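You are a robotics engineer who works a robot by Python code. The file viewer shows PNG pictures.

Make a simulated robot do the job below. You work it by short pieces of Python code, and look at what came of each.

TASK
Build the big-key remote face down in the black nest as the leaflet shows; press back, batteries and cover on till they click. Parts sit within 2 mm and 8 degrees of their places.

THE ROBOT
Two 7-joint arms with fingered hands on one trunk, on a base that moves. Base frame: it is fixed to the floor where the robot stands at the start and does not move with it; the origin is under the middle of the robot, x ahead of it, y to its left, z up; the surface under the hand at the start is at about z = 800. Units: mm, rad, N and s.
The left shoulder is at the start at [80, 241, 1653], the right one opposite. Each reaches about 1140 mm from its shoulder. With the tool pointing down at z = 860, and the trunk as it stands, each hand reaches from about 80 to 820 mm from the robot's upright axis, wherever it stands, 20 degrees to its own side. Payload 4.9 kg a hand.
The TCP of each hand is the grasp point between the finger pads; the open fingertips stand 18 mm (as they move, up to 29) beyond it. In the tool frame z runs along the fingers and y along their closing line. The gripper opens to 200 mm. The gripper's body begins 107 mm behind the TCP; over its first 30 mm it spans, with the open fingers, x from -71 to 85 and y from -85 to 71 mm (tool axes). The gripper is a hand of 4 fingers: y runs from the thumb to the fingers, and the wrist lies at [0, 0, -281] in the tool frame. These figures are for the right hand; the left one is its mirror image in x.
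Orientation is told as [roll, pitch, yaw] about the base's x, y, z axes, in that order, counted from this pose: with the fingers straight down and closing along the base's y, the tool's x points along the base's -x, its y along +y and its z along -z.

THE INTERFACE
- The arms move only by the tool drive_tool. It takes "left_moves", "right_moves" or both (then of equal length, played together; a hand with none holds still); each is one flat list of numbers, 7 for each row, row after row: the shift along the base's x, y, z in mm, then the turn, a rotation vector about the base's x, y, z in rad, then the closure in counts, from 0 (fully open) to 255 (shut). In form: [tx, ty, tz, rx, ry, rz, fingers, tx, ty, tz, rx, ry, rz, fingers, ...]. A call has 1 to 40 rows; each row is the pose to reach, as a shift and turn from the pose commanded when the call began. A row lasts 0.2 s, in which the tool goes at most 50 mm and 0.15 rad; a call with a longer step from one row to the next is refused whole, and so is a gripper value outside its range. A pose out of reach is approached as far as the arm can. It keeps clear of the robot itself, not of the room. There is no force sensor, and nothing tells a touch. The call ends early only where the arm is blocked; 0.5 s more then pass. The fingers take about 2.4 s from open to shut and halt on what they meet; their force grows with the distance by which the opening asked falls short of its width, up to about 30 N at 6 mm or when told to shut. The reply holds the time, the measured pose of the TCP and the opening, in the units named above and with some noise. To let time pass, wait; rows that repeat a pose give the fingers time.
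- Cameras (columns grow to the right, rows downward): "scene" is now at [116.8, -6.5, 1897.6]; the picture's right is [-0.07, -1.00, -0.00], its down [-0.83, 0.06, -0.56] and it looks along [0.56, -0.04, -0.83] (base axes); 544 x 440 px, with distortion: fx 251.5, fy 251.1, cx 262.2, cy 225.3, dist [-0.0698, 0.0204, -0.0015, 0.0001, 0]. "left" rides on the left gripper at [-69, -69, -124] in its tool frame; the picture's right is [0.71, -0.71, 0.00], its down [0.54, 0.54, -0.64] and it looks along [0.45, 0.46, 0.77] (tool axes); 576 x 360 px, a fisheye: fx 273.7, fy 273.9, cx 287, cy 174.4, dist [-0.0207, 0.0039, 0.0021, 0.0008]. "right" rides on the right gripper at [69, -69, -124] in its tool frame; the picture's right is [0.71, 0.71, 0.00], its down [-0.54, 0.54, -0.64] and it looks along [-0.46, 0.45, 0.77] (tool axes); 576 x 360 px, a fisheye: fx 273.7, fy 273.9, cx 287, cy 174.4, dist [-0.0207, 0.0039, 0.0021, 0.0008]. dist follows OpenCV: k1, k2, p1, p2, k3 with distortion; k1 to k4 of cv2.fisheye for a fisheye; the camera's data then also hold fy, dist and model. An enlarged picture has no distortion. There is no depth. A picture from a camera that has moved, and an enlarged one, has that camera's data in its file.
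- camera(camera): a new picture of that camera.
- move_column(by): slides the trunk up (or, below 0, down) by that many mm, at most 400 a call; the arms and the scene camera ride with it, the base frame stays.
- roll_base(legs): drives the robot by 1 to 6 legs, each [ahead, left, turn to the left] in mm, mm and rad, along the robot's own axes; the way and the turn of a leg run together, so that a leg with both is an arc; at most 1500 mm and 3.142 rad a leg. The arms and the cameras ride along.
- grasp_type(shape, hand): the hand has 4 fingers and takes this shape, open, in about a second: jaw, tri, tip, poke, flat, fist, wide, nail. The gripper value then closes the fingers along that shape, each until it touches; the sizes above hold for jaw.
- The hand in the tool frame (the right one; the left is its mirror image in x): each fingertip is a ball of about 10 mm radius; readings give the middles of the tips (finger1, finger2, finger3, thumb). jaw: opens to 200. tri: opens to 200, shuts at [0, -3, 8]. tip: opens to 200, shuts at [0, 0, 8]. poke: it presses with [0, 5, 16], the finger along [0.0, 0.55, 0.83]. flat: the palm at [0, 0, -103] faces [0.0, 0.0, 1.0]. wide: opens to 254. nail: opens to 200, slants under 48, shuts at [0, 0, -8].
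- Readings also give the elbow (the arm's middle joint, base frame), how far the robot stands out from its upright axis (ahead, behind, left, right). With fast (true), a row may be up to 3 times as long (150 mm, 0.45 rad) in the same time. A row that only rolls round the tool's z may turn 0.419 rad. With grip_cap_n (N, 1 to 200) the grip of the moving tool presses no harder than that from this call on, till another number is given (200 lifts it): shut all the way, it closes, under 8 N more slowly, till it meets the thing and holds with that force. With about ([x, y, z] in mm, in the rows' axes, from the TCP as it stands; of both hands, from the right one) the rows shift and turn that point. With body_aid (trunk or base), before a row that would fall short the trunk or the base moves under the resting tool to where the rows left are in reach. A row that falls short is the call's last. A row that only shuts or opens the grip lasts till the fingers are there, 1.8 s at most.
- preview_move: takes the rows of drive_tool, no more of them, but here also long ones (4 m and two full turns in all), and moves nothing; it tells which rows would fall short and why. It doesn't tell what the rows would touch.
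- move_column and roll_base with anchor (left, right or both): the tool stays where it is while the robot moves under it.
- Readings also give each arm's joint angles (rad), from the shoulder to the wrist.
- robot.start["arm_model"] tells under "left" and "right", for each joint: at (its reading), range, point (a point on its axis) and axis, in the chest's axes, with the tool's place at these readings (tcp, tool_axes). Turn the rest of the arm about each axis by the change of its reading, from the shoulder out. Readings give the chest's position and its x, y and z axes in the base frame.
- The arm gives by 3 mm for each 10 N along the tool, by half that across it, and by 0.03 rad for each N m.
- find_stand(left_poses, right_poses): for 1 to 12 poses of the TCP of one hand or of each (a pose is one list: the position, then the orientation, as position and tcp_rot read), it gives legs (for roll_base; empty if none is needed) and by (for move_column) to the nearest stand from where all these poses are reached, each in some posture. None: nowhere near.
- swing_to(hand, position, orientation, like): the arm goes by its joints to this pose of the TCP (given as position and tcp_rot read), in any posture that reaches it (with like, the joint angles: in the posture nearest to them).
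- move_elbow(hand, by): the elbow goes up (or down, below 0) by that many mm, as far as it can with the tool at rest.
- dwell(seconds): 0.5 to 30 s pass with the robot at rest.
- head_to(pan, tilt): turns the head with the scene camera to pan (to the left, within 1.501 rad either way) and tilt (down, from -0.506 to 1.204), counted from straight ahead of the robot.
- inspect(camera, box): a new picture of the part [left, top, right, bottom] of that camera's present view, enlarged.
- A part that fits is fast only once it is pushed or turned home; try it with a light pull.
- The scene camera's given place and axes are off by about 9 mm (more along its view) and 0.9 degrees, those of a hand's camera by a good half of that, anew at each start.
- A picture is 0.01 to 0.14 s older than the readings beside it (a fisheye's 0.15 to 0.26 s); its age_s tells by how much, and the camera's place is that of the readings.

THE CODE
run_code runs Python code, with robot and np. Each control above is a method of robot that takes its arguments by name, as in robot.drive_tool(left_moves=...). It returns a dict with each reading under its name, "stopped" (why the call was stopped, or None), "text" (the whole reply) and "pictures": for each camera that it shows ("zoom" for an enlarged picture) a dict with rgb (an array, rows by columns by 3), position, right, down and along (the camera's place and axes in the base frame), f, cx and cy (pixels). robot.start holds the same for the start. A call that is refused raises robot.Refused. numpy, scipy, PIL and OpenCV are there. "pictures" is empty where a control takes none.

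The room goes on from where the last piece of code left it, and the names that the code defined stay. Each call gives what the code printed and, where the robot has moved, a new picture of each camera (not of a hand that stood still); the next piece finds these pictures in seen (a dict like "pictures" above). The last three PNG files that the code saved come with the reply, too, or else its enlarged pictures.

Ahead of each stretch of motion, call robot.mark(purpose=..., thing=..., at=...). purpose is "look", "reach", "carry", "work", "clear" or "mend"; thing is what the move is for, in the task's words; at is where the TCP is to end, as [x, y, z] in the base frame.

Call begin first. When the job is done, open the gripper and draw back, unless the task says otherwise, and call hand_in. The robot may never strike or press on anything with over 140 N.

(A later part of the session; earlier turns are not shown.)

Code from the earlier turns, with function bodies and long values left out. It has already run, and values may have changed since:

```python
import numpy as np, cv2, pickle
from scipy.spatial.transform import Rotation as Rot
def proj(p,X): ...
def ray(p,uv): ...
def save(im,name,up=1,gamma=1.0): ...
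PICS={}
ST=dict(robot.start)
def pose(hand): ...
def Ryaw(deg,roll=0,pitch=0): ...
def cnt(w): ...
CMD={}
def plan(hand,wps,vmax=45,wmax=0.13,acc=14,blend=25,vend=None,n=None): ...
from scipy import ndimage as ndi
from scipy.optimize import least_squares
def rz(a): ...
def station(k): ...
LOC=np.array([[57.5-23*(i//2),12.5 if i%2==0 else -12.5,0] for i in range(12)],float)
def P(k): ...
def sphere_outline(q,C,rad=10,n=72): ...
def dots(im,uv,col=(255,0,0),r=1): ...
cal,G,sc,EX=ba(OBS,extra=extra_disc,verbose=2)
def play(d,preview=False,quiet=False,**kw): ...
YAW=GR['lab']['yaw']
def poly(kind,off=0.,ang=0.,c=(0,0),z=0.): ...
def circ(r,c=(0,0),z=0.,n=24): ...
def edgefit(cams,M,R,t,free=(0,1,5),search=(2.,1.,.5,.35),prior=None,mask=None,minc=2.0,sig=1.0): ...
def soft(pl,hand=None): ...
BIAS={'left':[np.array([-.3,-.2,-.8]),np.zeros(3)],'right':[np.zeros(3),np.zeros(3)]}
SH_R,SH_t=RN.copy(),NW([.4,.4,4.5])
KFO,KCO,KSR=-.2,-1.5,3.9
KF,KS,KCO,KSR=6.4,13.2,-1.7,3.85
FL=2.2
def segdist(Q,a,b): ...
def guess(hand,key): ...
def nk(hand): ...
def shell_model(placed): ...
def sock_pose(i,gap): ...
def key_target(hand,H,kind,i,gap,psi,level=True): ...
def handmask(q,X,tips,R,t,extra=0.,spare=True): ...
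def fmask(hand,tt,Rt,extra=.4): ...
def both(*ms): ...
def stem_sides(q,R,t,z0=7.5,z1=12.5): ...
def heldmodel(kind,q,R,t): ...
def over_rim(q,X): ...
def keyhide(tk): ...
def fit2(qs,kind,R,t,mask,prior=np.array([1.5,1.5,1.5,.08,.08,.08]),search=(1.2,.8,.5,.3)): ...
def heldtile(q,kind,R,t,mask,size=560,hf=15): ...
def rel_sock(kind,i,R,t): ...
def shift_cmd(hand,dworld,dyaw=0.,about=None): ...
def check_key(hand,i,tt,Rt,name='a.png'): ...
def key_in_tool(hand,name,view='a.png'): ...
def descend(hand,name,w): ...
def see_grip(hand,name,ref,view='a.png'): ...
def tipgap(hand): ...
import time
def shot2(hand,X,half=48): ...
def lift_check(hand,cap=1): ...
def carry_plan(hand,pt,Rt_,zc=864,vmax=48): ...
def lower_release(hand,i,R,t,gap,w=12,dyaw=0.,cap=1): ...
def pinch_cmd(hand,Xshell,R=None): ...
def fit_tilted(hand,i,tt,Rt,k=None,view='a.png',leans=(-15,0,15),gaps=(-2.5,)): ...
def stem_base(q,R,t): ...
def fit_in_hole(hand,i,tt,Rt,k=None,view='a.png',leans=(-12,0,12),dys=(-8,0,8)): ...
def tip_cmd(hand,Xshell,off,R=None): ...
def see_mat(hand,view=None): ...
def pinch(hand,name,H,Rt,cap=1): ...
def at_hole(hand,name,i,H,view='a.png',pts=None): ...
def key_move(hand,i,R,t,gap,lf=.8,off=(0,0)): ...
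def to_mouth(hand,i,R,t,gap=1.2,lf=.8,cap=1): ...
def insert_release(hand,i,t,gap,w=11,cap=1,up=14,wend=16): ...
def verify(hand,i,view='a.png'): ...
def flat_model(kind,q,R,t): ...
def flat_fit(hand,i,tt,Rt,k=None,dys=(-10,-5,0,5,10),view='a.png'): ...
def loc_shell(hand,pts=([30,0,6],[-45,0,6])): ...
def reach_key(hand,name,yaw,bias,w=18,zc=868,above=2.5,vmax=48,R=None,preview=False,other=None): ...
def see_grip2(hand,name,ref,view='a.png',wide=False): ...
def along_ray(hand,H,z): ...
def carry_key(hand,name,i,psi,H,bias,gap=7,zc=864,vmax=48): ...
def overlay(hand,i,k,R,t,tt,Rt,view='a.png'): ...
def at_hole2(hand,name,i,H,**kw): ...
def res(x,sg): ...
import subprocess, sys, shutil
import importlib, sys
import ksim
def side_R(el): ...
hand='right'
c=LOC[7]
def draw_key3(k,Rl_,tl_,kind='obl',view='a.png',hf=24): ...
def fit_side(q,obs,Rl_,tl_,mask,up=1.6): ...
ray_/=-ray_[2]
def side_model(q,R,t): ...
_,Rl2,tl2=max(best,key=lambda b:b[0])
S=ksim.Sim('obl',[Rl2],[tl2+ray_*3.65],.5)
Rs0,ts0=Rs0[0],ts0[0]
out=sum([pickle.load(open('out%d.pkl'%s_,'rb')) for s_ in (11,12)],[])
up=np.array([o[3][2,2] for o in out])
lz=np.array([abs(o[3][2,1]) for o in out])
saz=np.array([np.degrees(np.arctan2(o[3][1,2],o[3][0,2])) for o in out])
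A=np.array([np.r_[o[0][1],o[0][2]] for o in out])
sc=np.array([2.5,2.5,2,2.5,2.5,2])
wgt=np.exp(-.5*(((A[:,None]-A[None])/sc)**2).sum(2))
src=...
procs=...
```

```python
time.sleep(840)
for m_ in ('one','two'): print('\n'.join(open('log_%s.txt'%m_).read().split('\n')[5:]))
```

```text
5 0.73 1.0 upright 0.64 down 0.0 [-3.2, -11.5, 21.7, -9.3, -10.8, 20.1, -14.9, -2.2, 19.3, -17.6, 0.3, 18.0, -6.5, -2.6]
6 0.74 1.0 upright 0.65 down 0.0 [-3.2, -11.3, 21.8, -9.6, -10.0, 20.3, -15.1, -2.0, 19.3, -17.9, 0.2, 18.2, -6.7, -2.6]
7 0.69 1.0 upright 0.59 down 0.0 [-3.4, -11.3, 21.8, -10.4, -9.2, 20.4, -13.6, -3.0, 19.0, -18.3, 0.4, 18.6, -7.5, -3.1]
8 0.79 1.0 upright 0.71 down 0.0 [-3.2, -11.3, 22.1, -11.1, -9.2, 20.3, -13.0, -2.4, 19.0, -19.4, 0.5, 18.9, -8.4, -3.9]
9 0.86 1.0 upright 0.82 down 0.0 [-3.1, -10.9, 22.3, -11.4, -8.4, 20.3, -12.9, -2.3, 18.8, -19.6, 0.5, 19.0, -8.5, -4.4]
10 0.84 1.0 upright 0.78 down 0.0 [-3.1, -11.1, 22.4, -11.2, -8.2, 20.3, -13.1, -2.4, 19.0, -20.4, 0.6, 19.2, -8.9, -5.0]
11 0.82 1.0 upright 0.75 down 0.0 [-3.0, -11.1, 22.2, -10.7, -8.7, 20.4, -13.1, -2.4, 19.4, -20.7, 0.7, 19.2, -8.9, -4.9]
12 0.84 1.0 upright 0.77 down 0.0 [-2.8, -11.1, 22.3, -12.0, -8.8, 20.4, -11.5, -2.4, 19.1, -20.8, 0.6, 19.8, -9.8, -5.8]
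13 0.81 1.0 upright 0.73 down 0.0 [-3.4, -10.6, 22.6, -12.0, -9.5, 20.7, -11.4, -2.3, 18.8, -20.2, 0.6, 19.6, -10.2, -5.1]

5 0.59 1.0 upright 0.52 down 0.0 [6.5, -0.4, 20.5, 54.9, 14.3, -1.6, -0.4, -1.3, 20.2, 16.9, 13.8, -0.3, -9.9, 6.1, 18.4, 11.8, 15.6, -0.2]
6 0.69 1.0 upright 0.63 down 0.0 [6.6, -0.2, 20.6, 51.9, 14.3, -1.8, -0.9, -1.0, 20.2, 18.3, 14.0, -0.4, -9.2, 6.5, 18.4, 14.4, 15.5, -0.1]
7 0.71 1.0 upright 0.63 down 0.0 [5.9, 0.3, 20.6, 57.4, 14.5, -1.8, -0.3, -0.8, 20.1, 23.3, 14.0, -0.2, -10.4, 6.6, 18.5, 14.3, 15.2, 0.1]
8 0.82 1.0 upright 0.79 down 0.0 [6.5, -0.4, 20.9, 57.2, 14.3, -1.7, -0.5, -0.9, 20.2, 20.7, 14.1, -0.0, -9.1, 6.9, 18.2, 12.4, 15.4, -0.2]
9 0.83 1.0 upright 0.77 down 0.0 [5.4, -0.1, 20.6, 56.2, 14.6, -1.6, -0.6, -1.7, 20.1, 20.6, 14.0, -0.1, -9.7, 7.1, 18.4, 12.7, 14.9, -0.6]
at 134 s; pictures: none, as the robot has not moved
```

```python
for p_ in procs: p_.kill()
src='''
import sys; mode=sys.argv[1]
from ks7 import *
m,C=pickle.load(open('cem_%s.pkl'%mode,'rb')); print(np.round(m,1).tolist())
s,up,t,R=evaluate(m[None],60); print(s, np.round(np.sort(up[0]),2).tolist())
for u,tt,RR in list(zip(up[0],t[0],R[0]))[:30]: print(round(u,2),np.round(tt,1),round(np.degrees(np.arctan2(RR[1,1],RR[0,1]))%180))
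W=np.array([path(m)]*2)
if mode=='one': R,t,f,tr=ks1.run(W,R0,t0,np.array([.45,.45]),np.array([False,True]),az=np.radians(-11),speed=.14,trace=True)
else: R,t,f,tr,b=ks2.run(W,R0,t0,np.array([.45,.45]),np.array([False,True]),speed=.14,trace=True); tr=[(x[1][:,1],x[2],x[3]) for x in tr]
for b,RR,tt in tr[::1]: print(*[(np.round(b[j]-c,1),np.round(tt[j]-c,1),np.round(RR[j][:,2],2),round(RR[j][2,1],2)) for j in (0,)])
print(f)
'''
open('ks8.py','w').write(src)
procs=[subprocess.Popen([sys.executable,'ks8.py',m_,'5'],stdout=open('ev_%s.txt'%m_,'w'),stderr=subprocess.STDOUT) for m_ in ('one','two')]
for p_ in procs: p_.wait()
for m_ in ('one','two'): print(open('ev_%s.txt'%m_).read().replace('array','').replace('np.float64',''))
```

```text
[-3.4, -10.6, 22.6, -12.0, -9.5, 20.7, -11.4, -2.3, 18.8, -20.2, 0.6, 19.6, -10.2, -5.1]
[0.88693096] [0.17, 0.87, 0.89, 0.89, 0.9, 0.92, 0.92, 0.92, 0.93, 0.93, 0.93, 0.93, 0.93, 0.93, 0.93, 0.94, 0.94, 0.94, 0.96, 0.96, 0.97, 0.98, 0.99, 0.99, 0.99, 1.0, 1.0, 1.0, 1.0, 1.0, 1.0, 1.0, 1.0, 1.0, 1.0, 1.0, 1.0, 1.0, 1.0, 1.0, 1.0, 1.0, 1.0, 1.0, 1.0, 1.0, 1.0, 1.0, 1.0, 1.0, 1.0, 1.0, 1.0, 1.0, 1.0, 1.0, 1.0, 1.0, 1.0, 1.0]
1.0 [-7.1  3.9  2.2] 30
1.0 [-2.6  1.4  1.9] 173
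1.0 [-3.   0.7  2. ] 172
1.0 [-2.7  0.7  1.9] 23
1.0 [-2.5  2.3  1.9] 175
0.99 [-5.1  2.7  2. ] 27
0.89 [-4.7  2.4  2.2] 29
1.0 [-1.7  1.   2.2] 157
0.93 [-3.9  2.8  1.2] 180
0.92 [-4.8  2.7  1.5] 180
0.97 [-3.5  2.3  1.4] 173
1.0 [-1.8 -0.1  2.2] 27
1.0 [-0.2  1.3  2.2] 167
0.87 [-4.8  2.6  2.4] 31
1.0 [-6.9  3.5  2.2] 30
1.0 [-6.   3.5  2.2] 30
0.92 [ 5.1 -3.2  1.8] 8
1.0 [-2.7  0.6  1.9] 23
1.0 [-2.6  1.6  1.9] 25
1.0 [-1.2  2.6  2.2] 180
1.0 [-2.9  1.2  2. ] 25
1.0 [-2.5  1.3  1.9] 8
0.93 [-4.1  2.7  1.4] 170
1.0 [-2.8  1.3  2. ] 22
1.0 [-3.  2.  2.] 165
1.0 [-8.4  3.5  2.4] 35
1.0 [-0.8  2.1  2.2] 172
0.94 [-3.8  3.   1.3] 176
0.92 [-4.7  2.6  1.5] 176
1.0 [-2.5  2.5  1.9] 173
(([ -3.4, -10.6,  26.6]), ([-5.4,  1.1,  7.5]), ([ 0.74, -0.63, -0.22]), (0.45))
(([ -3.5, -10.6,  25.3]), ([-5.4,  1.1,  7.5]), ([ 0.74, -0.63, -0.22]), (0.45))
(([ -3.5, -10.6,  23.9]), ([-5.4,  1.1,  7.5]), ([ 0.74, -0.63, -0.22]), (0.45))
(([ -3.8, -10.7,  23.2]), ([-5.4,  1.1,  7.3]), ([ 0.74, -0.63, -0.22]), (0.42))
(([ -4.8, -10.6,  22.9]), ([-5.5,  1.2,  7.1]), ([ 0.74, -0.65, -0.16]), (0.38))
(([ -6.5, -10.4,  22.9]), ([-6.2,  1.3,  6.9]), ([ 0.76, -0.65, -0.06]), (0.31))
(([ -8.3, -10.2,  22.8]), ([-6.4,  1.5,  6.5]), ([ 0.72, -0.69,  0.07]), (0.23))
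(([-10.1,  -9.9,  22.7]), ([-7.1,  1.5,  6.4]), ([ 0.7 , -0.69,  0.19]), (0.13))
(([-11.8,  -9.7,  22.6]), ([-7.6,  1.6,  6.3]), ([ 0.66, -0.69,  0.29]), (0.04))
(([-13.2,  -9.6,  22.3]), ([-8. ,  1.7,  6.3]), ([ 0.61, -0.7 ,  0.38]), (-0.04))
(([-13.7,  -9.5,  22.2]), ([-8.1,  1.7,  6.2]), ([ 0.59, -0.7 ,  0.4 ]), (-0.06))
(([-14.2,  -8.3,  22.2]), ([-8.2,  2.1,  5.9]), ([ 0.56, -0.67,  0.49]), (-0.04))
(([-14.6,  -6.8,  22.1]), ([-8.2,  2.5,  5.3]), ([ 0.52, -0.62,  0.59]), (0.01))
(([-14.8,  -5.1,  21.9]), ([-7.8,  2.9,  4.7]), ([ 0.46, -0.56,  0.69]), (0.04))
(([-14.4,  -3.5,  21.1]), ([-5.2,  2.4,  4.1]), ([ 0.26, -0.45,  0.85]), (-0.01))
(([-13.5,  -2.2,  20.6]), ([-4. ,  1.9,  3.4]), ([ 0.23, -0.34,  0.91]), (0.05))
(([-13.5,  -1.8,  20.5]), ([-3.9,  1.9,  3.2]), ([ 0.22, -0.32,  0.92]), (0.06))
(([-14. ,  -1.3,  20.3]), ([-3.9,  1.9,  3. ]), ([ 0.18, -0.28,  0.94]), (0.05))
(([-14.9,  -1. ,  20. ]), ([-3.9,  1.9,  3.1]), ([ 0.14, -0.25,  0.96]), (0.02))
(([-15.8,  -0.8,  19.7]), ([-3.8,  1.9,  3.1]), ([ 0.09, -0.22,  0.97]), (-0.0))
(([-16.6,  -0.5,  19.3]), ([-3.8,  1.9,  3.1]), ([ 0.05, -0.18,  0.98]), (-0.03))
(([-17.7,  -0.2,  19.3]), ([-3.9,  1.8,  2.1]), ([ 0.08, -0.03,  1.  ]), (0.06))
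(([-19. ,   0.3,  19.4]), ([-4.1,  2. ,  1.5]), ([0.32, 0.  , 0.95]), (0.29))
(([-19.9,   0.6,  19.4]), ([-4.1,  1.9,  1.4]), ([0.34, 0.  , 0.94]), (0.31))
(([-21.4,  -0.2,  21. ]), ([-4.1,  1.9,  1.4]), ([0.36, 0.  , 0.93]), (0.33))
(([-23.1,  -1. ,  22.6]), ([-4.1,  1.9,  1.4]), ([0.36, 0.  , 0.93]), (0.33))
(([-24.8,  -1.9,  24.3]), ([-4.1,  1.9,  1.4]), ([0.36, 0.  , 0.93]), (0.33))
(([-26.5,  -2.7,  26. ]), ([-4.1,  1.9,  1.4]), ([0.36, 0.  , 0.93]), (0.33))
(([-28.1,  -3.6,  27.6]), ([-4.1,  1.9,  1.4]), ([0.36, 0.  , 0.93]), (0.33))
(([-29.8,  -4.4,  29.3]), ([-4.1,  1.9,  1.4]), ([0.36, 0.  , 0.93]), (0.33))
[2.72811225 2.32719255]

[6.1, -1.0, 20.6, 54.5, 14.3, -1.7, -0.5, -1.7, 19.8, 19.5, 13.8, -0.1, -9.9, 7.5, 18.0, 11.6, 15.6, -0.4]
[0.97190568] [0.28, 0.72, 0.99, 1.0, 1.0, 1.0, 1.0, 1.0, 1.0, 1.0, 1.0, 1.0, 1.0, 1.0, 1.0, 1.0, 1.0, 1.0, 1.0, 1.0, 1.0, 1.0, 1.0, 1.0, 1.0, 1.0, 1.0, 1.0, 1.0, 1.0, 1.0, 1.0, 1.0, 1.0, 1.0, 1.0, 1.0, 1.0, 1.0, 1.0, 1.0, 1.0, 1.0, 1.0, 1.0, 1.0, 1.0, 1.0, 1.0, 1.0, 1.0, 1.0, 1.0, 1.0, 1.0, 1.0, 1.0, 1.0, 1.0, 1.0]
1.0 [-8.   4.   2.5] 18
1.0 [-7.   4.   2.2] 23
1.0 [-6.4  4.5  2.3] 18
1.0 [-6.2  4.3  2.2] 19
1.0 [-10.    3.2   2.2] 6
1.0 [-7.7  3.8  2.2] 15
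1.0 [-6.5  4.2  2.2] 23
1.0 [-13.1  10.6   2.5] 28
1.0 [-7.9  3.7  2.2] 20
1.0 [-7.2  3.7  2.2] 21
1.0 [-7.1  4.2  2.2] 25
1.0 [-8.1  3.7  2.2] 19
1.0 [-8.1  3.7  2.2] 19
1.0 [-7.9  4.1  2.4] 26
1.0 [-7.   4.1  2.3] 17
0.99 [-7.6  4.3  2.4] 21
1.0 [-7.3  3.8  2.2] 14
1.0 [-7.2  4.   2.2] 25
1.0 [-8.3  3.6  2.2] 21
1.0 [-10.1   3.2   2.2] 7
1.0 [-6.8  4.2  2.2] 21
1.0 [-7.1  3.9  2.2] 24
1.0 [-7.   4.   2.2] 23
1.0 [-7.1  4.1  2.2] 23
1.0 [-7.   4.3  2.2] 24
1.0 [-7.3  4.   2.2] 25
1.0 [-6.8  4.2  2.2] 21
1.0 [-6.9  4.4  2.3] 21
1.0 [-7.8  3.8  2.2] 26
1.0 [-9.2  1.3  2.2] 43
(([ -2.2, -12.6,  28.3]), ([-5.4,  1.1,  7.5]), ([ 0.74, -0.63, -0.22]), (0.45))
(([ -2.1, -12.4,  25.7]), ([-5.4,  1.1,  7.5]), ([ 0.74, -0.63, -0.22]), (0.45))
(([ -2.1, -12.4,  22.9]), ([-5.4,  1.1,  7.5]), ([ 0.74, -0.63, -0.22]), (0.45))
(([ -2.1, -12.4,  22.7]), ([-5.4,  1.1,  7.4]), ([ 0.74, -0.63, -0.22]), (0.44))
(([ -3.1, -12. ,  22.6]), ([-5.5,  1.3,  7.1]), ([ 0.73, -0.66, -0.16]), (0.43))
(([ -4.4, -11.3,  22.5]), ([-5.3,  1.8,  6.6]), ([ 0.7 , -0.71, -0.04]), (0.38))
(([ -5.6, -10.8,  22.4]), ([-5.8,  2. ,  6.4]), ([ 0.71, -0.71,  0.06]), (0.33))
(([ -7. , -10.2,  22.3]), ([-6.2,  2.2,  6.2]), ([ 0.69, -0.71,  0.15]), (0.28))
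(([-8.3, -9.4, 22. ]), ([-6.1,  2.7,  5.7]), ([ 0.62, -0.74,  0.27]), (0.22))
(([-9.6, -8.7, 21.8]), ([-6.2,  2.9,  5.6]), ([ 0.55, -0.75,  0.36]), (0.17))
(([-10.9,  -7.8,  21.7]), ([-6.4,  3. ,  5.5]), ([ 0.47, -0.76,  0.45]), (0.12))
(([-12.1,  -6.8,  21.4]), ([-6.6,  3.3,  5.3]), ([ 0.4 , -0.73,  0.56]), (0.06))
(([-13. ,  -6. ,  21.3]), ([-6.8,  3.4,  5.1]), ([ 0.36, -0.69,  0.62]), (0.03))
(([-13.2,  -5.8,  21.2]), ([-6.8,  3.5,  5. ]), ([ 0.34, -0.69,  0.64]), (0.02))
(([-13.9,  -5. ,  21.2]), ([-6.9,  3.7,  4.8]), ([ 0.3 , -0.65,  0.7 ]), (0.0))
(([-14.6,  -4.1,  21.2]), ([-7. ,  3.9,  4.6]), ([ 0.26, -0.61,  0.75]), (-0.01))
(([-15.6,  -3.1,  20.9]), ([-7.1,  4. ,  4.4]), ([ 0.22, -0.56,  0.8 ]), (-0.02))
(([-16.9,  -2.1,  20.5]), ([-7.1,  4.1,  4.2]), ([ 0.18, -0.5 ,  0.85]), (-0.04))
(([-18.1,  -1.2,  20.1]), ([-7.1,  4.2,  4.1]), ([ 0.12, -0.44,  0.89]), (-0.06))
(([-19.3,  -0.4,  19.6]), ([-7. ,  4.1,  4. ]), ([ 0.06, -0.36,  0.93]), (-0.08))
(([-20.6,   0.1,  19. ]), ([-7.2,  3.9,  3.6]), ([ 0.  , -0.24,  0.97]), (-0.08))
(([-21.6,   1. ,  18.9]), ([-7.4,  3.7,  2.3]), ([ 0.02, -0.01,  1.  ]), (0.01))
(([-22.7,   2. ,  18.7]), ([-7.3,  3.9,  2.2]), ([ 0., -0.,  1.]), (0.0))
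(([-23.7,   2.9,  18.6]), ([-7.3,  3.9,  2.2]), ([ 0., -0.,  1.]), (0.0))
(([-24.7,   3.9,  18.5]), ([-7.3,  3.9,  2.2]), ([ 0., -0.,  1.]), (0.0))
(([-25.1,   4.3,  18.4]), ([-7.3,  3.9,  2.2]), ([ 0., -0.,  1.]), (0.0))
(([-25.8,   4.1,  21. ]), ([-7.3,  3.9,  2.2]), ([ 0., -0.,  1.]), (0.0))
(([-26.4,   4. ,  23.7]), ([-7.3,  3.9,  2.2]), ([ 0., -0.,  1.]), (0.0))
(([-27. ,   3.9,  26.5]), ([-7.3,  3.9,  2.2]), ([ 0., -0.,  1.]), (0.0))
[2.43508374 2.43508374]
at 134 s; pictures: none, as the robot has not moved
```

```python
src='''
from ks2 import *
R0,t0=pickle.load(open('k0.pkl','rb')); c=np.r_[LOC[7],0]; rng=np.random.default_rng(3)
def mk(TH,AZ,A):
    Q=np.array([np.r_[np.array(t[:2])+a*np.array([np.cos(np.radians(z)),np.sin(np.radians(z))]),t[2],np.radians(z),a,0] for t,z,a in zip(TH,AZ,A)])
    return np.vstack([Q[0]+[0,0,5,0,0,0],Q,Q[-1]+[0,0,9,0,2,0]])+np.r_[c,0,0,0]
TH=[(-2.2,-12.6,22.3),(-13.5,-6.3,19.9),(-24,3.4,18.5)]
V=[mk(TH,(18,18,14),(14,14,15)),mk(TH,(14,14,14),(14.5,14.5,14.5))][int(sys.argv[1])]; print(free(V),np.round(V-np.r_[c,0,0,0],2))
dz=np.repeat([-2,-1,0,1,2],24); B=len(dz); W=np.repeat(V[None],B,0)+rng.normal(size=(B,1,6))*[.7,.7,0,.01,.3,.3]; W[:,:,2]+=dz[:,None]; nail=np.arange(B)%2==0
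R,t,f,_,b=run(W,R0,t0,rng.uniform(.25,.7,B),nail,speed=.14,mup=rng.uniform(.7,1.2,B)); up=R[:,2,2]
for d in (-2,-1,0,1,2): print(d,[round((up[(dz==d)&(nail==n)]>.93).mean(),2) for n in (0,1)],'down',(up[dz==d]<-.5).mean(),'f',round(f[dz==d].max(),1),np.round(np.median(t[(dz==d)&(up>.93)],0)-c,1))
'''
open('ks9.py','w').write(src)
procs=[subprocess.Popen([sys.executable,'ks9.py',m_],stdout=open('ev_%s.txt'%m_,'w'),stderr=subprocess.STDOUT) for m_ in '01']
for p_ in procs: p_.wait()
for m_ in '01': print(open('ev_%s.txt'%m_).read().replace('np.float64',''))
```

```text
True [[11.11 -8.27 27.3   0.31 14.    0.  ]
 [11.11 -8.27 22.3   0.31 14.    0.  ]
 [-0.19 -1.97 19.9   0.31 14.    0.  ]
 [-9.45  7.03 18.5   0.24 15.    0.  ]
 [-9.45  7.03 27.5   0.24 17.    0.  ]]
-2 [(0.67), (0.58)] down 0.0 f 4.6 [-7.9  3.2  2.2]
-1 [(0.83), (0.75)] down 0.0 f 4.0 [-7.5  3.8  2.2]
0 [(0.92), (1.0)] down 0.0 f 3.8 [-7.5  4.   2.2]
1 [(1.0), (0.92)] down 0.0 f 3.0 [-7.5  4.3  2.4]
2 [(0.58), (0.5)] down 0.0 f 2.9 [-7.1  3.9  2.3]

True [[11.87 -9.09 27.3   0.24 14.5   0.  ]
 [11.87 -9.09 22.3   0.24 14.5   0.  ]
 [ 0.57 -2.79 19.9   0.24 14.5   0.  ]
 [-9.93  6.91 18.5   0.24 14.5   0.  ]
 [-9.93  6.91 27.5   0.24 16.5   0.  ]]
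-2 [(0.75), (0.42)] down 0.0 f 4.8 [-8.3  2.8  2.2]
-1 [(0.83), (0.75)] down 0.0 f 4.1 [-7.8  3.7  2.2]
0 [(0.92), (0.92)] down 0.0 f 3.8 [-7.7  4.1  2.2]
1 [(1.0), (0.92)] down 0.0 f 3.0 [-7.7  4.2  2.3]
2 [(0.67), (0.58)] down 0.0 f 2.9 [-7.6  4.1  2.2]
at 134 s; pictures: none, as the robot has not moved
```

```python
p0,Rc,g=CMD[hand]; BIAS[hand][0]=np.array([-1.6,4.8,-1.0]); Ra=Ryaw(16-90+np.degrees(YAW)); w=cnt(9.6); o_=np.array([np.cos(np.radians(16)),np.sin(np.radians(16)),0]); PCb=np.array([-.4,.5,8.])
def thumb_cmd(T_): return tip_cmd(hand,c+np.array(T_)+14.3*o_,PCb,Ra)
a=thumb_cmd([-2.2,-12.6,32]); b=thumb_cmd([-2.2,-12.6,26.5])
robot.mark(purpose='mend',thing='orange key',at=[float(x) for x in thumb_cmd([-24,3.4,18.5])])
play({hand:soft(plan(hand,[(p0+[0,0,5],None,g),(a,Ra,w),(b,Ra,w)],vmax=12,wmax=.12,acc=6,blend=5))},grip_cap_n=200)
tt,Rt=loc_shell(hand); T_=np.array(ST['right_fingertips']); print('thumb',SH_R.T@(tt+Rt@(PCb-[0,14.3,0])-SH_t)-c)
k=shot2(hand,sock_pose(7,0)[1]+[0,0,6],48); draw_key3(k,Rs0,ts0)
```

```text
right t 136.0 pos [886.2 164.4 847.9] err [ 1.39  1.3  -1.34] rpy [ -0.34   0.   -77.41] rerr [-0.08  0.34 -0.17] w 10.0 q [-0.133, 0.328, -0.826, 1.424, 0.243, -1.649, 0.733] chestz 1552.1
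  tips [[139.7, -0.5, -7.7], [0.3, 6.3, 3.1], [-138.5, 0.2, -6.0], [-0.3, -8.7, 4.3]]
shell seen off by [0.7  0.18 0.33] [ 0.08 -0.08  0.06] {'n': 604, 'med': 0.046, 'inl': 0.96}
bias [-1.6   5.39 -1.81] [-0.16  0.39 -0.26]
thumb [ -2.31 -11.97  25.79]
at 136 s; pictures: scene, right, a.png
```

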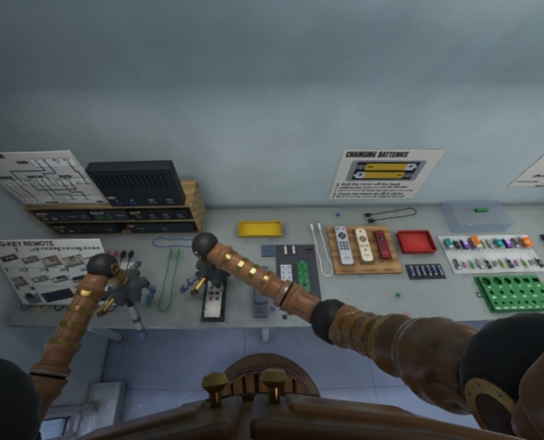

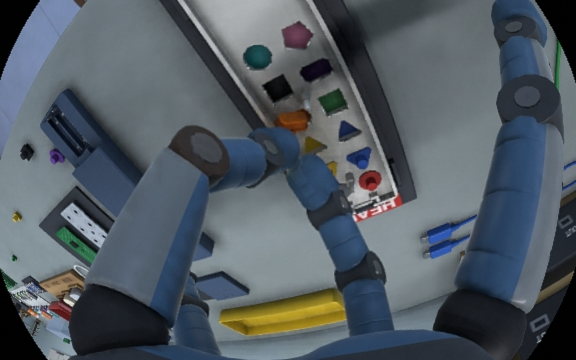

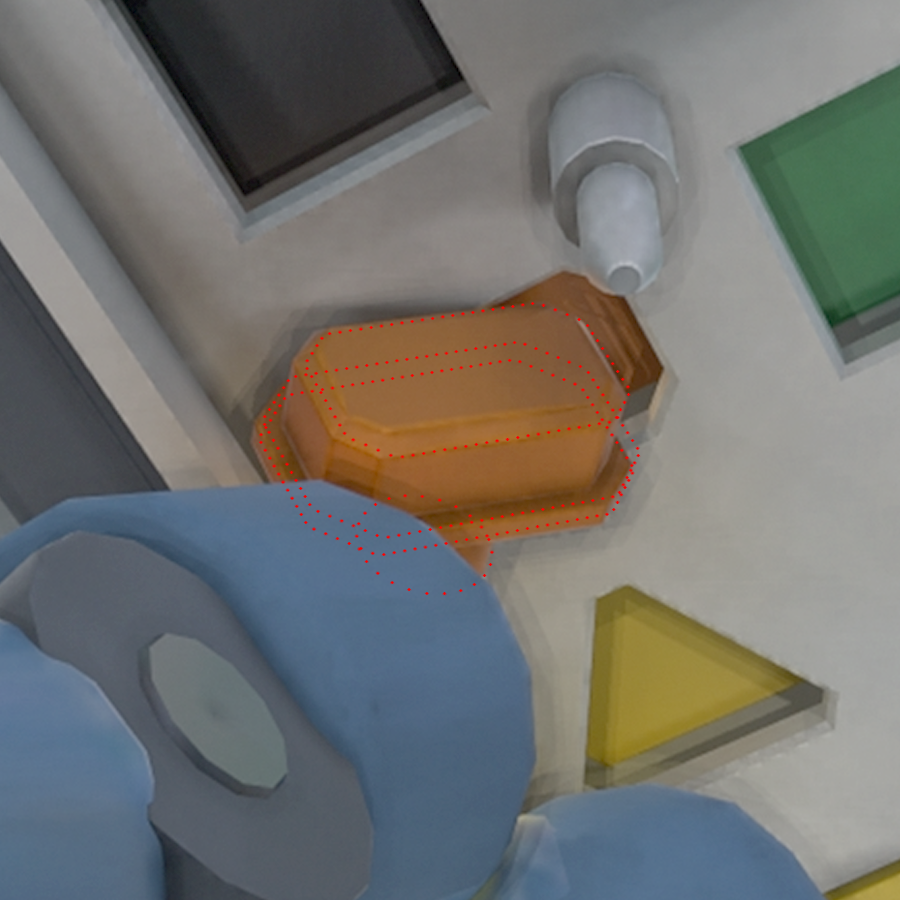

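```python
p0,Rc,g=CMD[hand]
play({hand:[(p0,Rc,cnt(15))]},grip_cap_n=200)
play({hand:[(p0,Rc,cnt(10.5))]},grip_cap_n=200)
```

```text
right t 136.9 pos [883.6 164.2 847.9] err [-1.21  1.1  -1.34] rpy [ -0.34   0.11 -77.41] rerr [ 0.04  0.36 -0.17] w 14.5 q [-0.133, 0.328, -0.826, 1.424, 0.246, -1.651, 0.733] chestz 1552.2
  tips [[146.6, 0.3, -13.5], [1.0, 16.3, 7.6], [-143.7, -0.5, -11.0], [-0.1, -17.0, 8.2]]
right t 138.1 pos [885.6 164.3 848.4] err [ 0.79  1.2  -0.84] rpy [ -0.34   0.   -77.41] rerr [-0.08  0.34 -0.17] w 11.3 q [-0.133, 0.328, -0.826, 1.424, 0.244, -1.649, 0.733] chestz 1552.1
  tips [[137.4, 0.1, -5.8], [-0.2, 4.5, 3.1], [-132.9, -0.1, -1.7], [-0.1, -9.1, 3.7]]
at 138 s; pictures: scene
```

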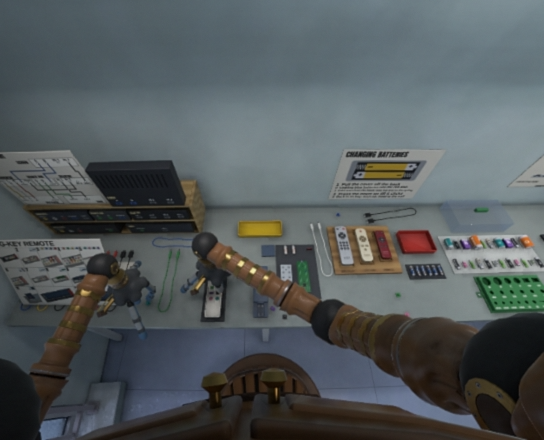

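```python
s_=open('ks9.py').read().replace("V=[mk(TH,(18,18,14),(14,14,15)),mk(TH,(14,14,14),(14.5,14.5,14.5))]","V=[mk(TH,(16,16,16),(16.8,16.8,16.8)),mk(TH,(16,16,16),(14.3,14.3,14.3))]").replace("np.repeat([-2,-1,0,1,2],24)","np.repeat([-1,0,1],50)").replace("for d in (-2,-1,0,1,2)","for d in (-1,0,1)")
open('ks9.py','w').write(s_)
procs=[subprocess.Popen([sys.executable,'ks9.py',m_],stdout=open('ev_%s.txt'%m_,'w'),stderr=subprocess.STDOUT) for m_ in '01']
for p_ in procs: p_.wait()
for m_ in '01': print(open('ev_%s.txt'%m_).read().replace('np.float64',''))
k=shot2(hand,sock_pose(7,0)[1]+[0,0,6],48); draw_key3(k,Rs0,ts0) if EX.get(station(k)) is not None else save(PICS[k]['rgb'],'a.png',up=1.5,gamma=.6)
```

```text
True [[13.95 -7.97 27.3   0.28 16.8   0.  ]
 [13.95 -7.97 22.3   0.28 16.8   0.  ]
 [ 2.65 -1.67 19.9   0.28 16.8   0.  ]
 [-7.85  8.03 18.5   0.28 16.8   0.  ]
 [-7.85  8.03 27.5   0.28 18.8   0.  ]]
-1 [(0.96), (0.76)] down 0.0 f 4.1 [-6.7  4.1  2.2]
0 [(0.88), (1.0)] down 0.0 f 3.6 [-6.5  4.2  2.2]
1 [(0.6), (0.52)] down 0.0 f 3.2 [-6.4  4.4  2.4]

True [[ 11.55  -8.66  27.3    0.28  14.3    0.  ]
 [ 11.55  -8.66  22.3    0.28  14.3    0.  ]
 [  0.25  -2.36  19.9    0.28  14.3    0.  ]
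 [-10.25   7.34  18.5    0.28  14.3    0.  ]
 [-10.25   7.34  27.5    0.28  16.3    0.  ]]
-1 [(0.92), (0.8)] down 0.0 f 4.1 [-7.9  3.6  2.2]
0 [(1.0), (1.0)] down 0.0 f 3.6 [-7.8  4.1  2.2]
1 [(0.96), (1.0)] down 0.0 f 3.2 [-8.3  4.2  2.3]
at 138 s; pictures: a.png
```

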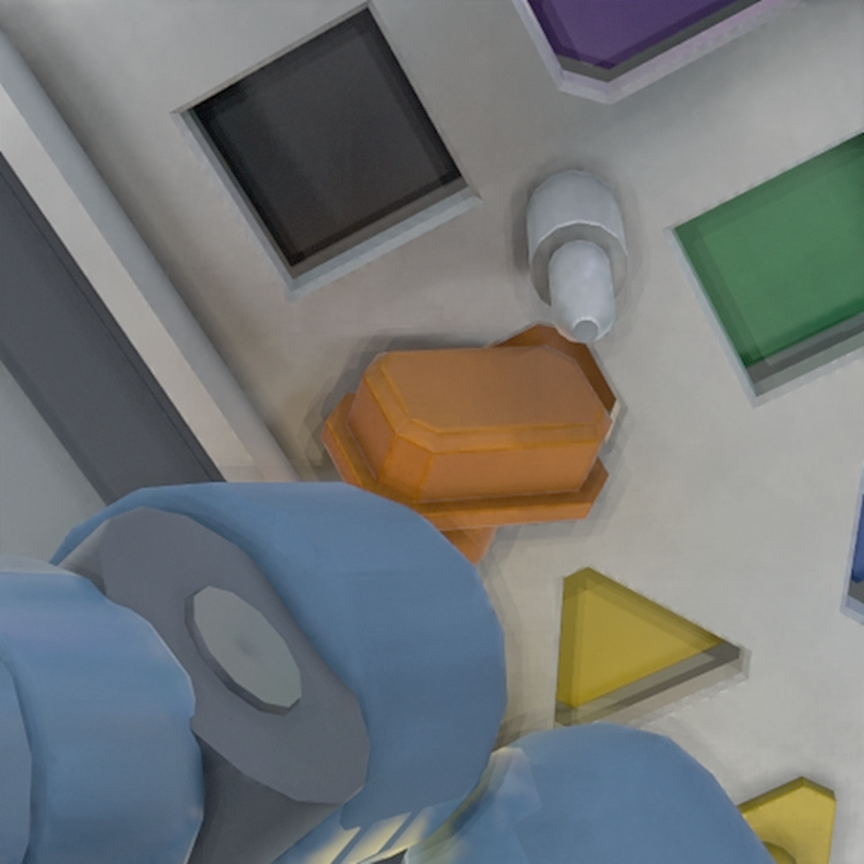

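```python
tt,Rt=loc_shell(hand)
kl=shot2('left',tt+Rt@[0,10,0],30); save(PICS[kl]['rgb'],'c.png',up=1.6,gamma=.6)
pl_=robot.camera(camera='left')['pictures']['left']; pr_=robot.camera(camera='right')['pictures']['right']
tl_,Rl_=pose('left')
print(proj(pr_,tl_+np.array(ST['left_fingertips'])@Rl_.T)); print(proj(pl_,tt+np.array(ST['right_fingertips'])@Rt.T))
save(np.vstack([pl_['rgb'],pr_['rgb']]),'b.png',up=1.6,gamma=.7)
```

```text
shell seen off by [ 0.58  0.75 -0.07] [ 0.12 -0.09  0.07] {'n': 598, 'med': 0.047, 'inl': 0.95}
bias [-1.66  5.43 -1.68] [-0.2   0.4  -0.28]
[[ 528.09 -316.15]
 [ 606.31  -60.97]
 [ 648.58   95.25]
 [ 624.57  -77.12]]
[[153.93 249.42]
 [119.75 278.01]
 [ 96.6  296.26]
 [111.2  272.79]]
at 138 s; pictures: c.png, b.png
```

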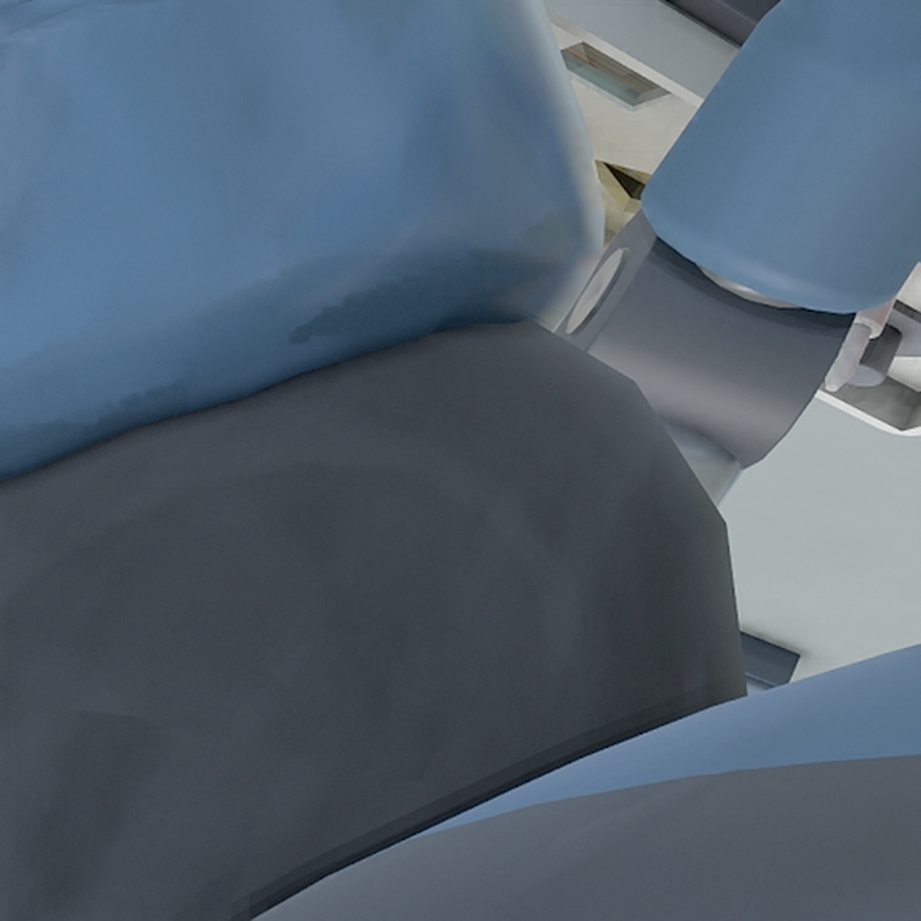

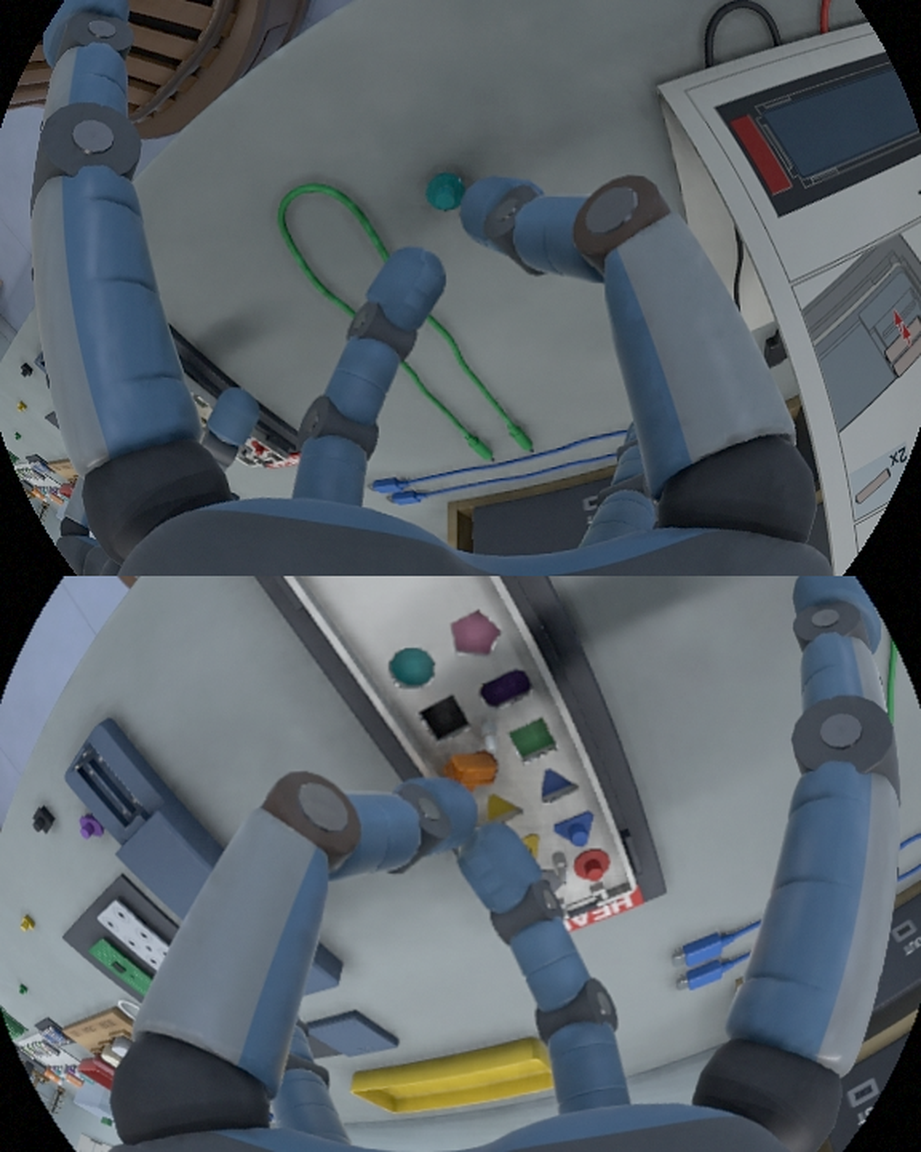

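```python
T_=np.array(ST['right_fingertips']); X=tt+Rt@T_[0]
kl=shot2('left',X+[0,0,8],24); guess('left',kl); q=P(kl); im=cv2.resize((255*(q['rgb']/255.)**.6).astype(np.uint8),None,fx=1.5,fy=1.5,interpolation=cv2.INTER_CUBIC)
dots(im,(sphere_outline(q,X)+.5)*1.5-.5,(255,255,0),1.2); save(im,'c.png')
```

```text
at 138 s; pictures: c.png
```

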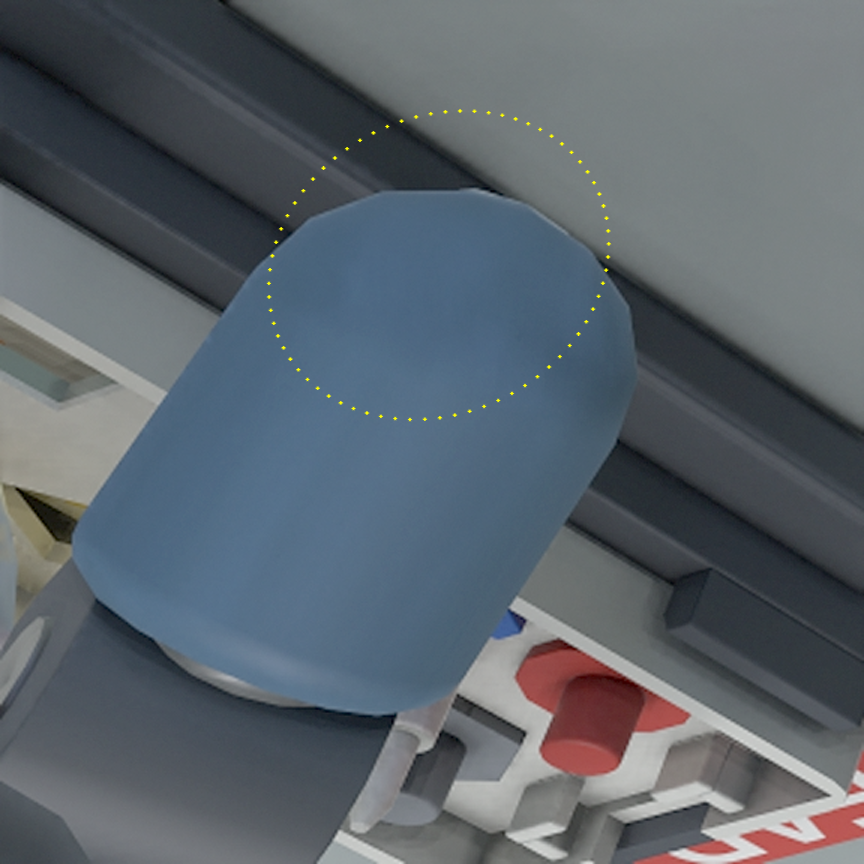

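```python
kl=shot2('left',CMD['left'][0]+BIAS['left'][0]+CMD['left'][1]@[0,0,0],70); tl_,Rl_=guess('left',kl); q=P(kl)
f=q['rgb'].astype(float); blue=ndi.binary_opening(cv2.GaussianBlur(f[...,2]-.5*f[...,0]-.5*f[...,1],(0,0),1)>9,iterations=2)&(f[...,0]>.45*f[...,1])
lab,n=ndi.label(blue); SIL={}
for nm,y_ in (('finger',18),('thumb',-18)):
    ball=tl_+Rl_@[0,y_,8]; uv=proj(q,ball)[0]; 
    yy,xx=np.nonzero(blue); d=np.hypot(xx-uv[0],yy-uv[1]); j=d.argmin(); m=ndi.binary_fill_holes(lab==lab[yy[j],xx[j]]); e=m&~ndi.binary_erosion(m); yy,xx=np.nonzero(e); SIL[nm]=np.c_[xx,yy].astype(float)
im=(255*(q['rgb']/255.)**.6).astype(np.uint8)
for nm in SIL: im[SIL[nm][:,1].astype(int),SIL[nm][:,0].astype(int)]=(255,0,0)
for y_ in (18,-18): dots(im,sphere_outline(q,tl_+Rl_@[0,y_,8]),(255,255,0),.7)
save(im,'a.png',up=1.7)
```

```text
at 138 s; pictures: a.png
```

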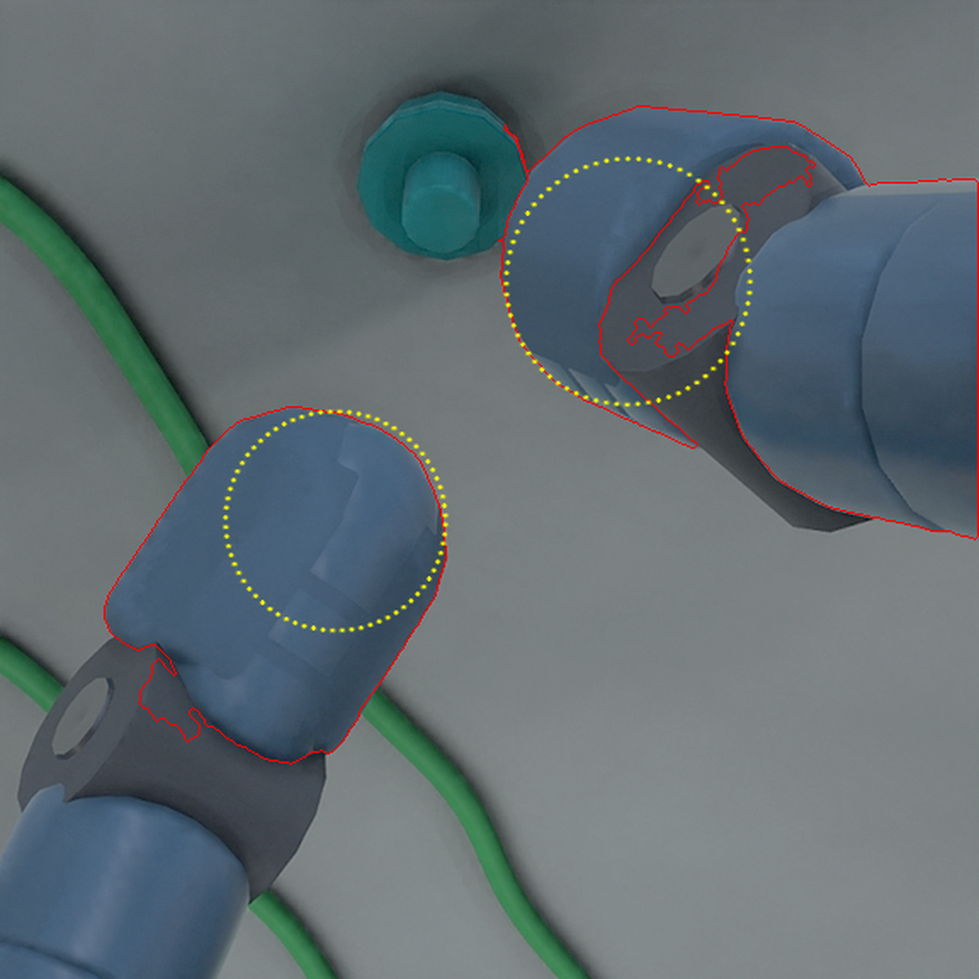

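```python
o_cam=Rl_.T@(q['position']-tl_)
def raydist(uv,a,b):
    d=ray(q,uv)@Rl_; s=np.linspace(0,1,60)[:,None]; C=a+(b-a)*s; v=C[None]-o_cam; dist=np.linalg.norm(v-d[:,None]*(v*d[:,None]).sum(2)[...,None],axis=2); j=dist.argmin(1); return dist.min(1),s[j,0]
for nm,sg,sl in (('finger',1,46),('thumb',-1,30)):
    U=SIL[nm]*1.7
    sel=((U[:,1]<590)|((U[:,0]>370)&(U[:,1]<690))) if sg>0 else (((U[:,0]<780)&(U[:,1]<170)&(U[:,0]>540)&(U[:,1]<140+(660-U[:,0]).clip(0)))|((U[:,0]<570)&(U[:,1]>245))|((U[:,0]<680)&(U[:,1]>390+.45*(U[:,0]-570))))
    uv=SIL[nm][sel]
    def res(x,fixsl=True):
        a=np.array([0,sg*(18+x[0]),8+x[1]]); an=np.radians(x[3]); b=a+22*np.array([0,sg*np.sin(an),-np.cos(an)]); d,s=raydist(uv,a,b); return np.r_[d-x[2]-x[4]*s,.05*(x[3]-sl)]
    r=least_squares(res,[2,0,12,sl,0],loss='soft_l1',f_scale=.2); print(nm,len(uv),'outward,down,R,slant,taper',np.round(r.x,2),'rms',np.sqrt((r.fun**2).mean()).round(2),'min/max',r.fun.min().round(2),r.fun.max().round(2))
```

```text
finger 344 outward,down,R,slant,taper [ 3.78 -0.1  12.57 49.13 -0.18] rms 0.13 min/max -0.33 0.37
thumb 294 outward,down,R,slant,taper [ 2.86 -0.41 12.39 32.15 -0.09] rms 0.07 min/max -0.16 0.23
at 138 s; pictures: none, as the robot has not moved
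```

```python
def handmask(q,X,tips,R,t,extra=0.,spare=True):
    ok=np.ones(len(X),bool); d=X-q['position']; D=np.linalg.norm(d,axis=1); d=d/D[:,None]; S=[]
    for tip,sl,sg,ou in [(tips[1],49,1,3.6),(tips[3],32,-1,2.9)]:
        s,c_=np.sin(np.radians(sl)),np.cos(np.radians(sl)); ax=np.array([0,sg*s,-c_]); a=np.array([0,tip[1]+sg*ou,tip[2]-.2]); b=a+25*ax; e=b+45*np.array([0,sg*.6,-.8])
        S+=[(a+ax*l,12.5) for l in (0,4,8,13,18)]+[(b,13.5)]+[(b+(e-b)*u,13.5) for u in (.2,.4,.6,.8,1)]
        e2=np.array([0,sg*55,-108.]); S+=[(e+(e2-e)*u,16) for u in (.25,.5,.75,1)]
    if spare:
        for tip in (tips[0],tips[2]):
            b=np.array([np.sign(tip[0])*55,0,-108.]); S+=[(tip+(b-tip)*u,15) for u in np.linspace(0,1,12)]
    for pt,rr in S:
        v=t+R@pt-q['position']; al=d@v; ok&=~((np.linalg.norm(v-d*al[:,None],axis=1)<rr+extra+.5)&(al<D+3)&(al>0))
    return ok
def clearance(O,c,psi,a=16.3):
    u=np.array([-np.sin(np.radians(psi)),np.cos(np.radians(psi)),0]); z=np.array([0,0,1.]); out=[]
    for sg,sl in [(1,49),(-1,32)]:
        ax=sg*u*np.sin(np.radians(sl))+z*np.cos(np.radians(sl)); m=c+sg*a*u; out.append(min(segdist(O,m,m+25*ax),m[2]-FL)-12.5)
    return out
tt,Rt=loc_shell(hand); k=shot2(hand,sock_pose(7,0)[1]+[0,0,6],36); q=P(k); m_=fmask(hand,tt,Rt,1.5); best=[]
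for yz in (-12,-7,-2):
  for oy in (0,1.5,3):
    for a_ in (-6,0,6):
        D=rz(np.radians(yz))@Rot.from_rotvec(np.radians(a_)*Rs0[:,1]).as_matrix(); pv=ts0+Rs0@[0,0,5.]; R=SH_R@D@Rs0; t=SH_t+SH_R@(pv+D@(ts0-pv)+[0,oy,0]); M=side_model(q,R,t)
        R,t,inf=edgefit([q],M,R,t,free=range(6),search=(1,.6,.4,.3),prior=np.array([.3,.3,.3,.3,.3,.3]),mask=m_,minc=.8); best.append((inf['n']*inf['inl'],SH_R.T@R,SH_R.T@(t-SH_t),inf))
best.sort(key=lambda b:-b[0])
for b in best[:4]: print(b[3],np.round(b[1][:,2],2),np.round(b[1][:,1],2),np.round(b[2]-LOC[7],1))
_,Rl2,tl2,_=best[0]; draw_key3(k,Rl2,tl2,hf=16); ray_=SH_R.T@(SH_t+SH_R@tl2-q['position']); ray_/=-ray_[2]
ds=np.arange(-2,6,.5); S=ksim.Sim('obl',[Rl2]*len(ds),[tl2+ray_*d_ for d_ in ds],.5)
X=S.P@S.R.transpose(0,2,1)+S.x[:,None]; print([(float(d_),float(round(S.env(x_)[0].min(),2))) for x_,d_ in zip(X,ds)])
```

```text
shell seen off by [ 0.52  0.79 -0.  ] [ 0.08 -0.09  0.07] {'n': 587, 'med': 0.047, 'inl': 0.95}
bias [-1.66  5.41 -1.69] [-0.16  0.4  -0.28]
{'n': 203, 'med': 0.064, 'inl': 0.92} [ 0.74 -0.65 -0.18] [-0.57 -0.74  0.37] [-8.1  5.1 14.2]
{'n': 203, 'med': 0.064, 'inl': 0.92} [ 0.74 -0.65 -0.18] [-0.57 -0.74  0.37] [-8.1  5.1 14.2]
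{'n': 198, 'med': 0.075, 'inl': 0.81} [ 0.67 -0.73 -0.14] [-0.6  -0.64  0.49] [-7.3  5.6 13.2]
{'n': 197, 'med': 0.067, 'inl': 0.81} [ 0.68 -0.71 -0.16] [-0.59 -0.67  0.44] [-6.9  5.2 12.3]
[(-2.0, 2.3), (-1.5, 2.55), (-1.0, 2.81), (-0.5, 3.06), (0.0, 3.32), (0.5, 3.57), (1.0, 3.24), (1.5, 2.86), (2.0, 2.58), (2.5, 2.31), (3.0, 2.03), (3.5, 1.64), (4.0, 1.45), (4.5, 1.27), (5.0, 1.08), (5.5, 0.74)]
at 138 s; pictures: a.png
```

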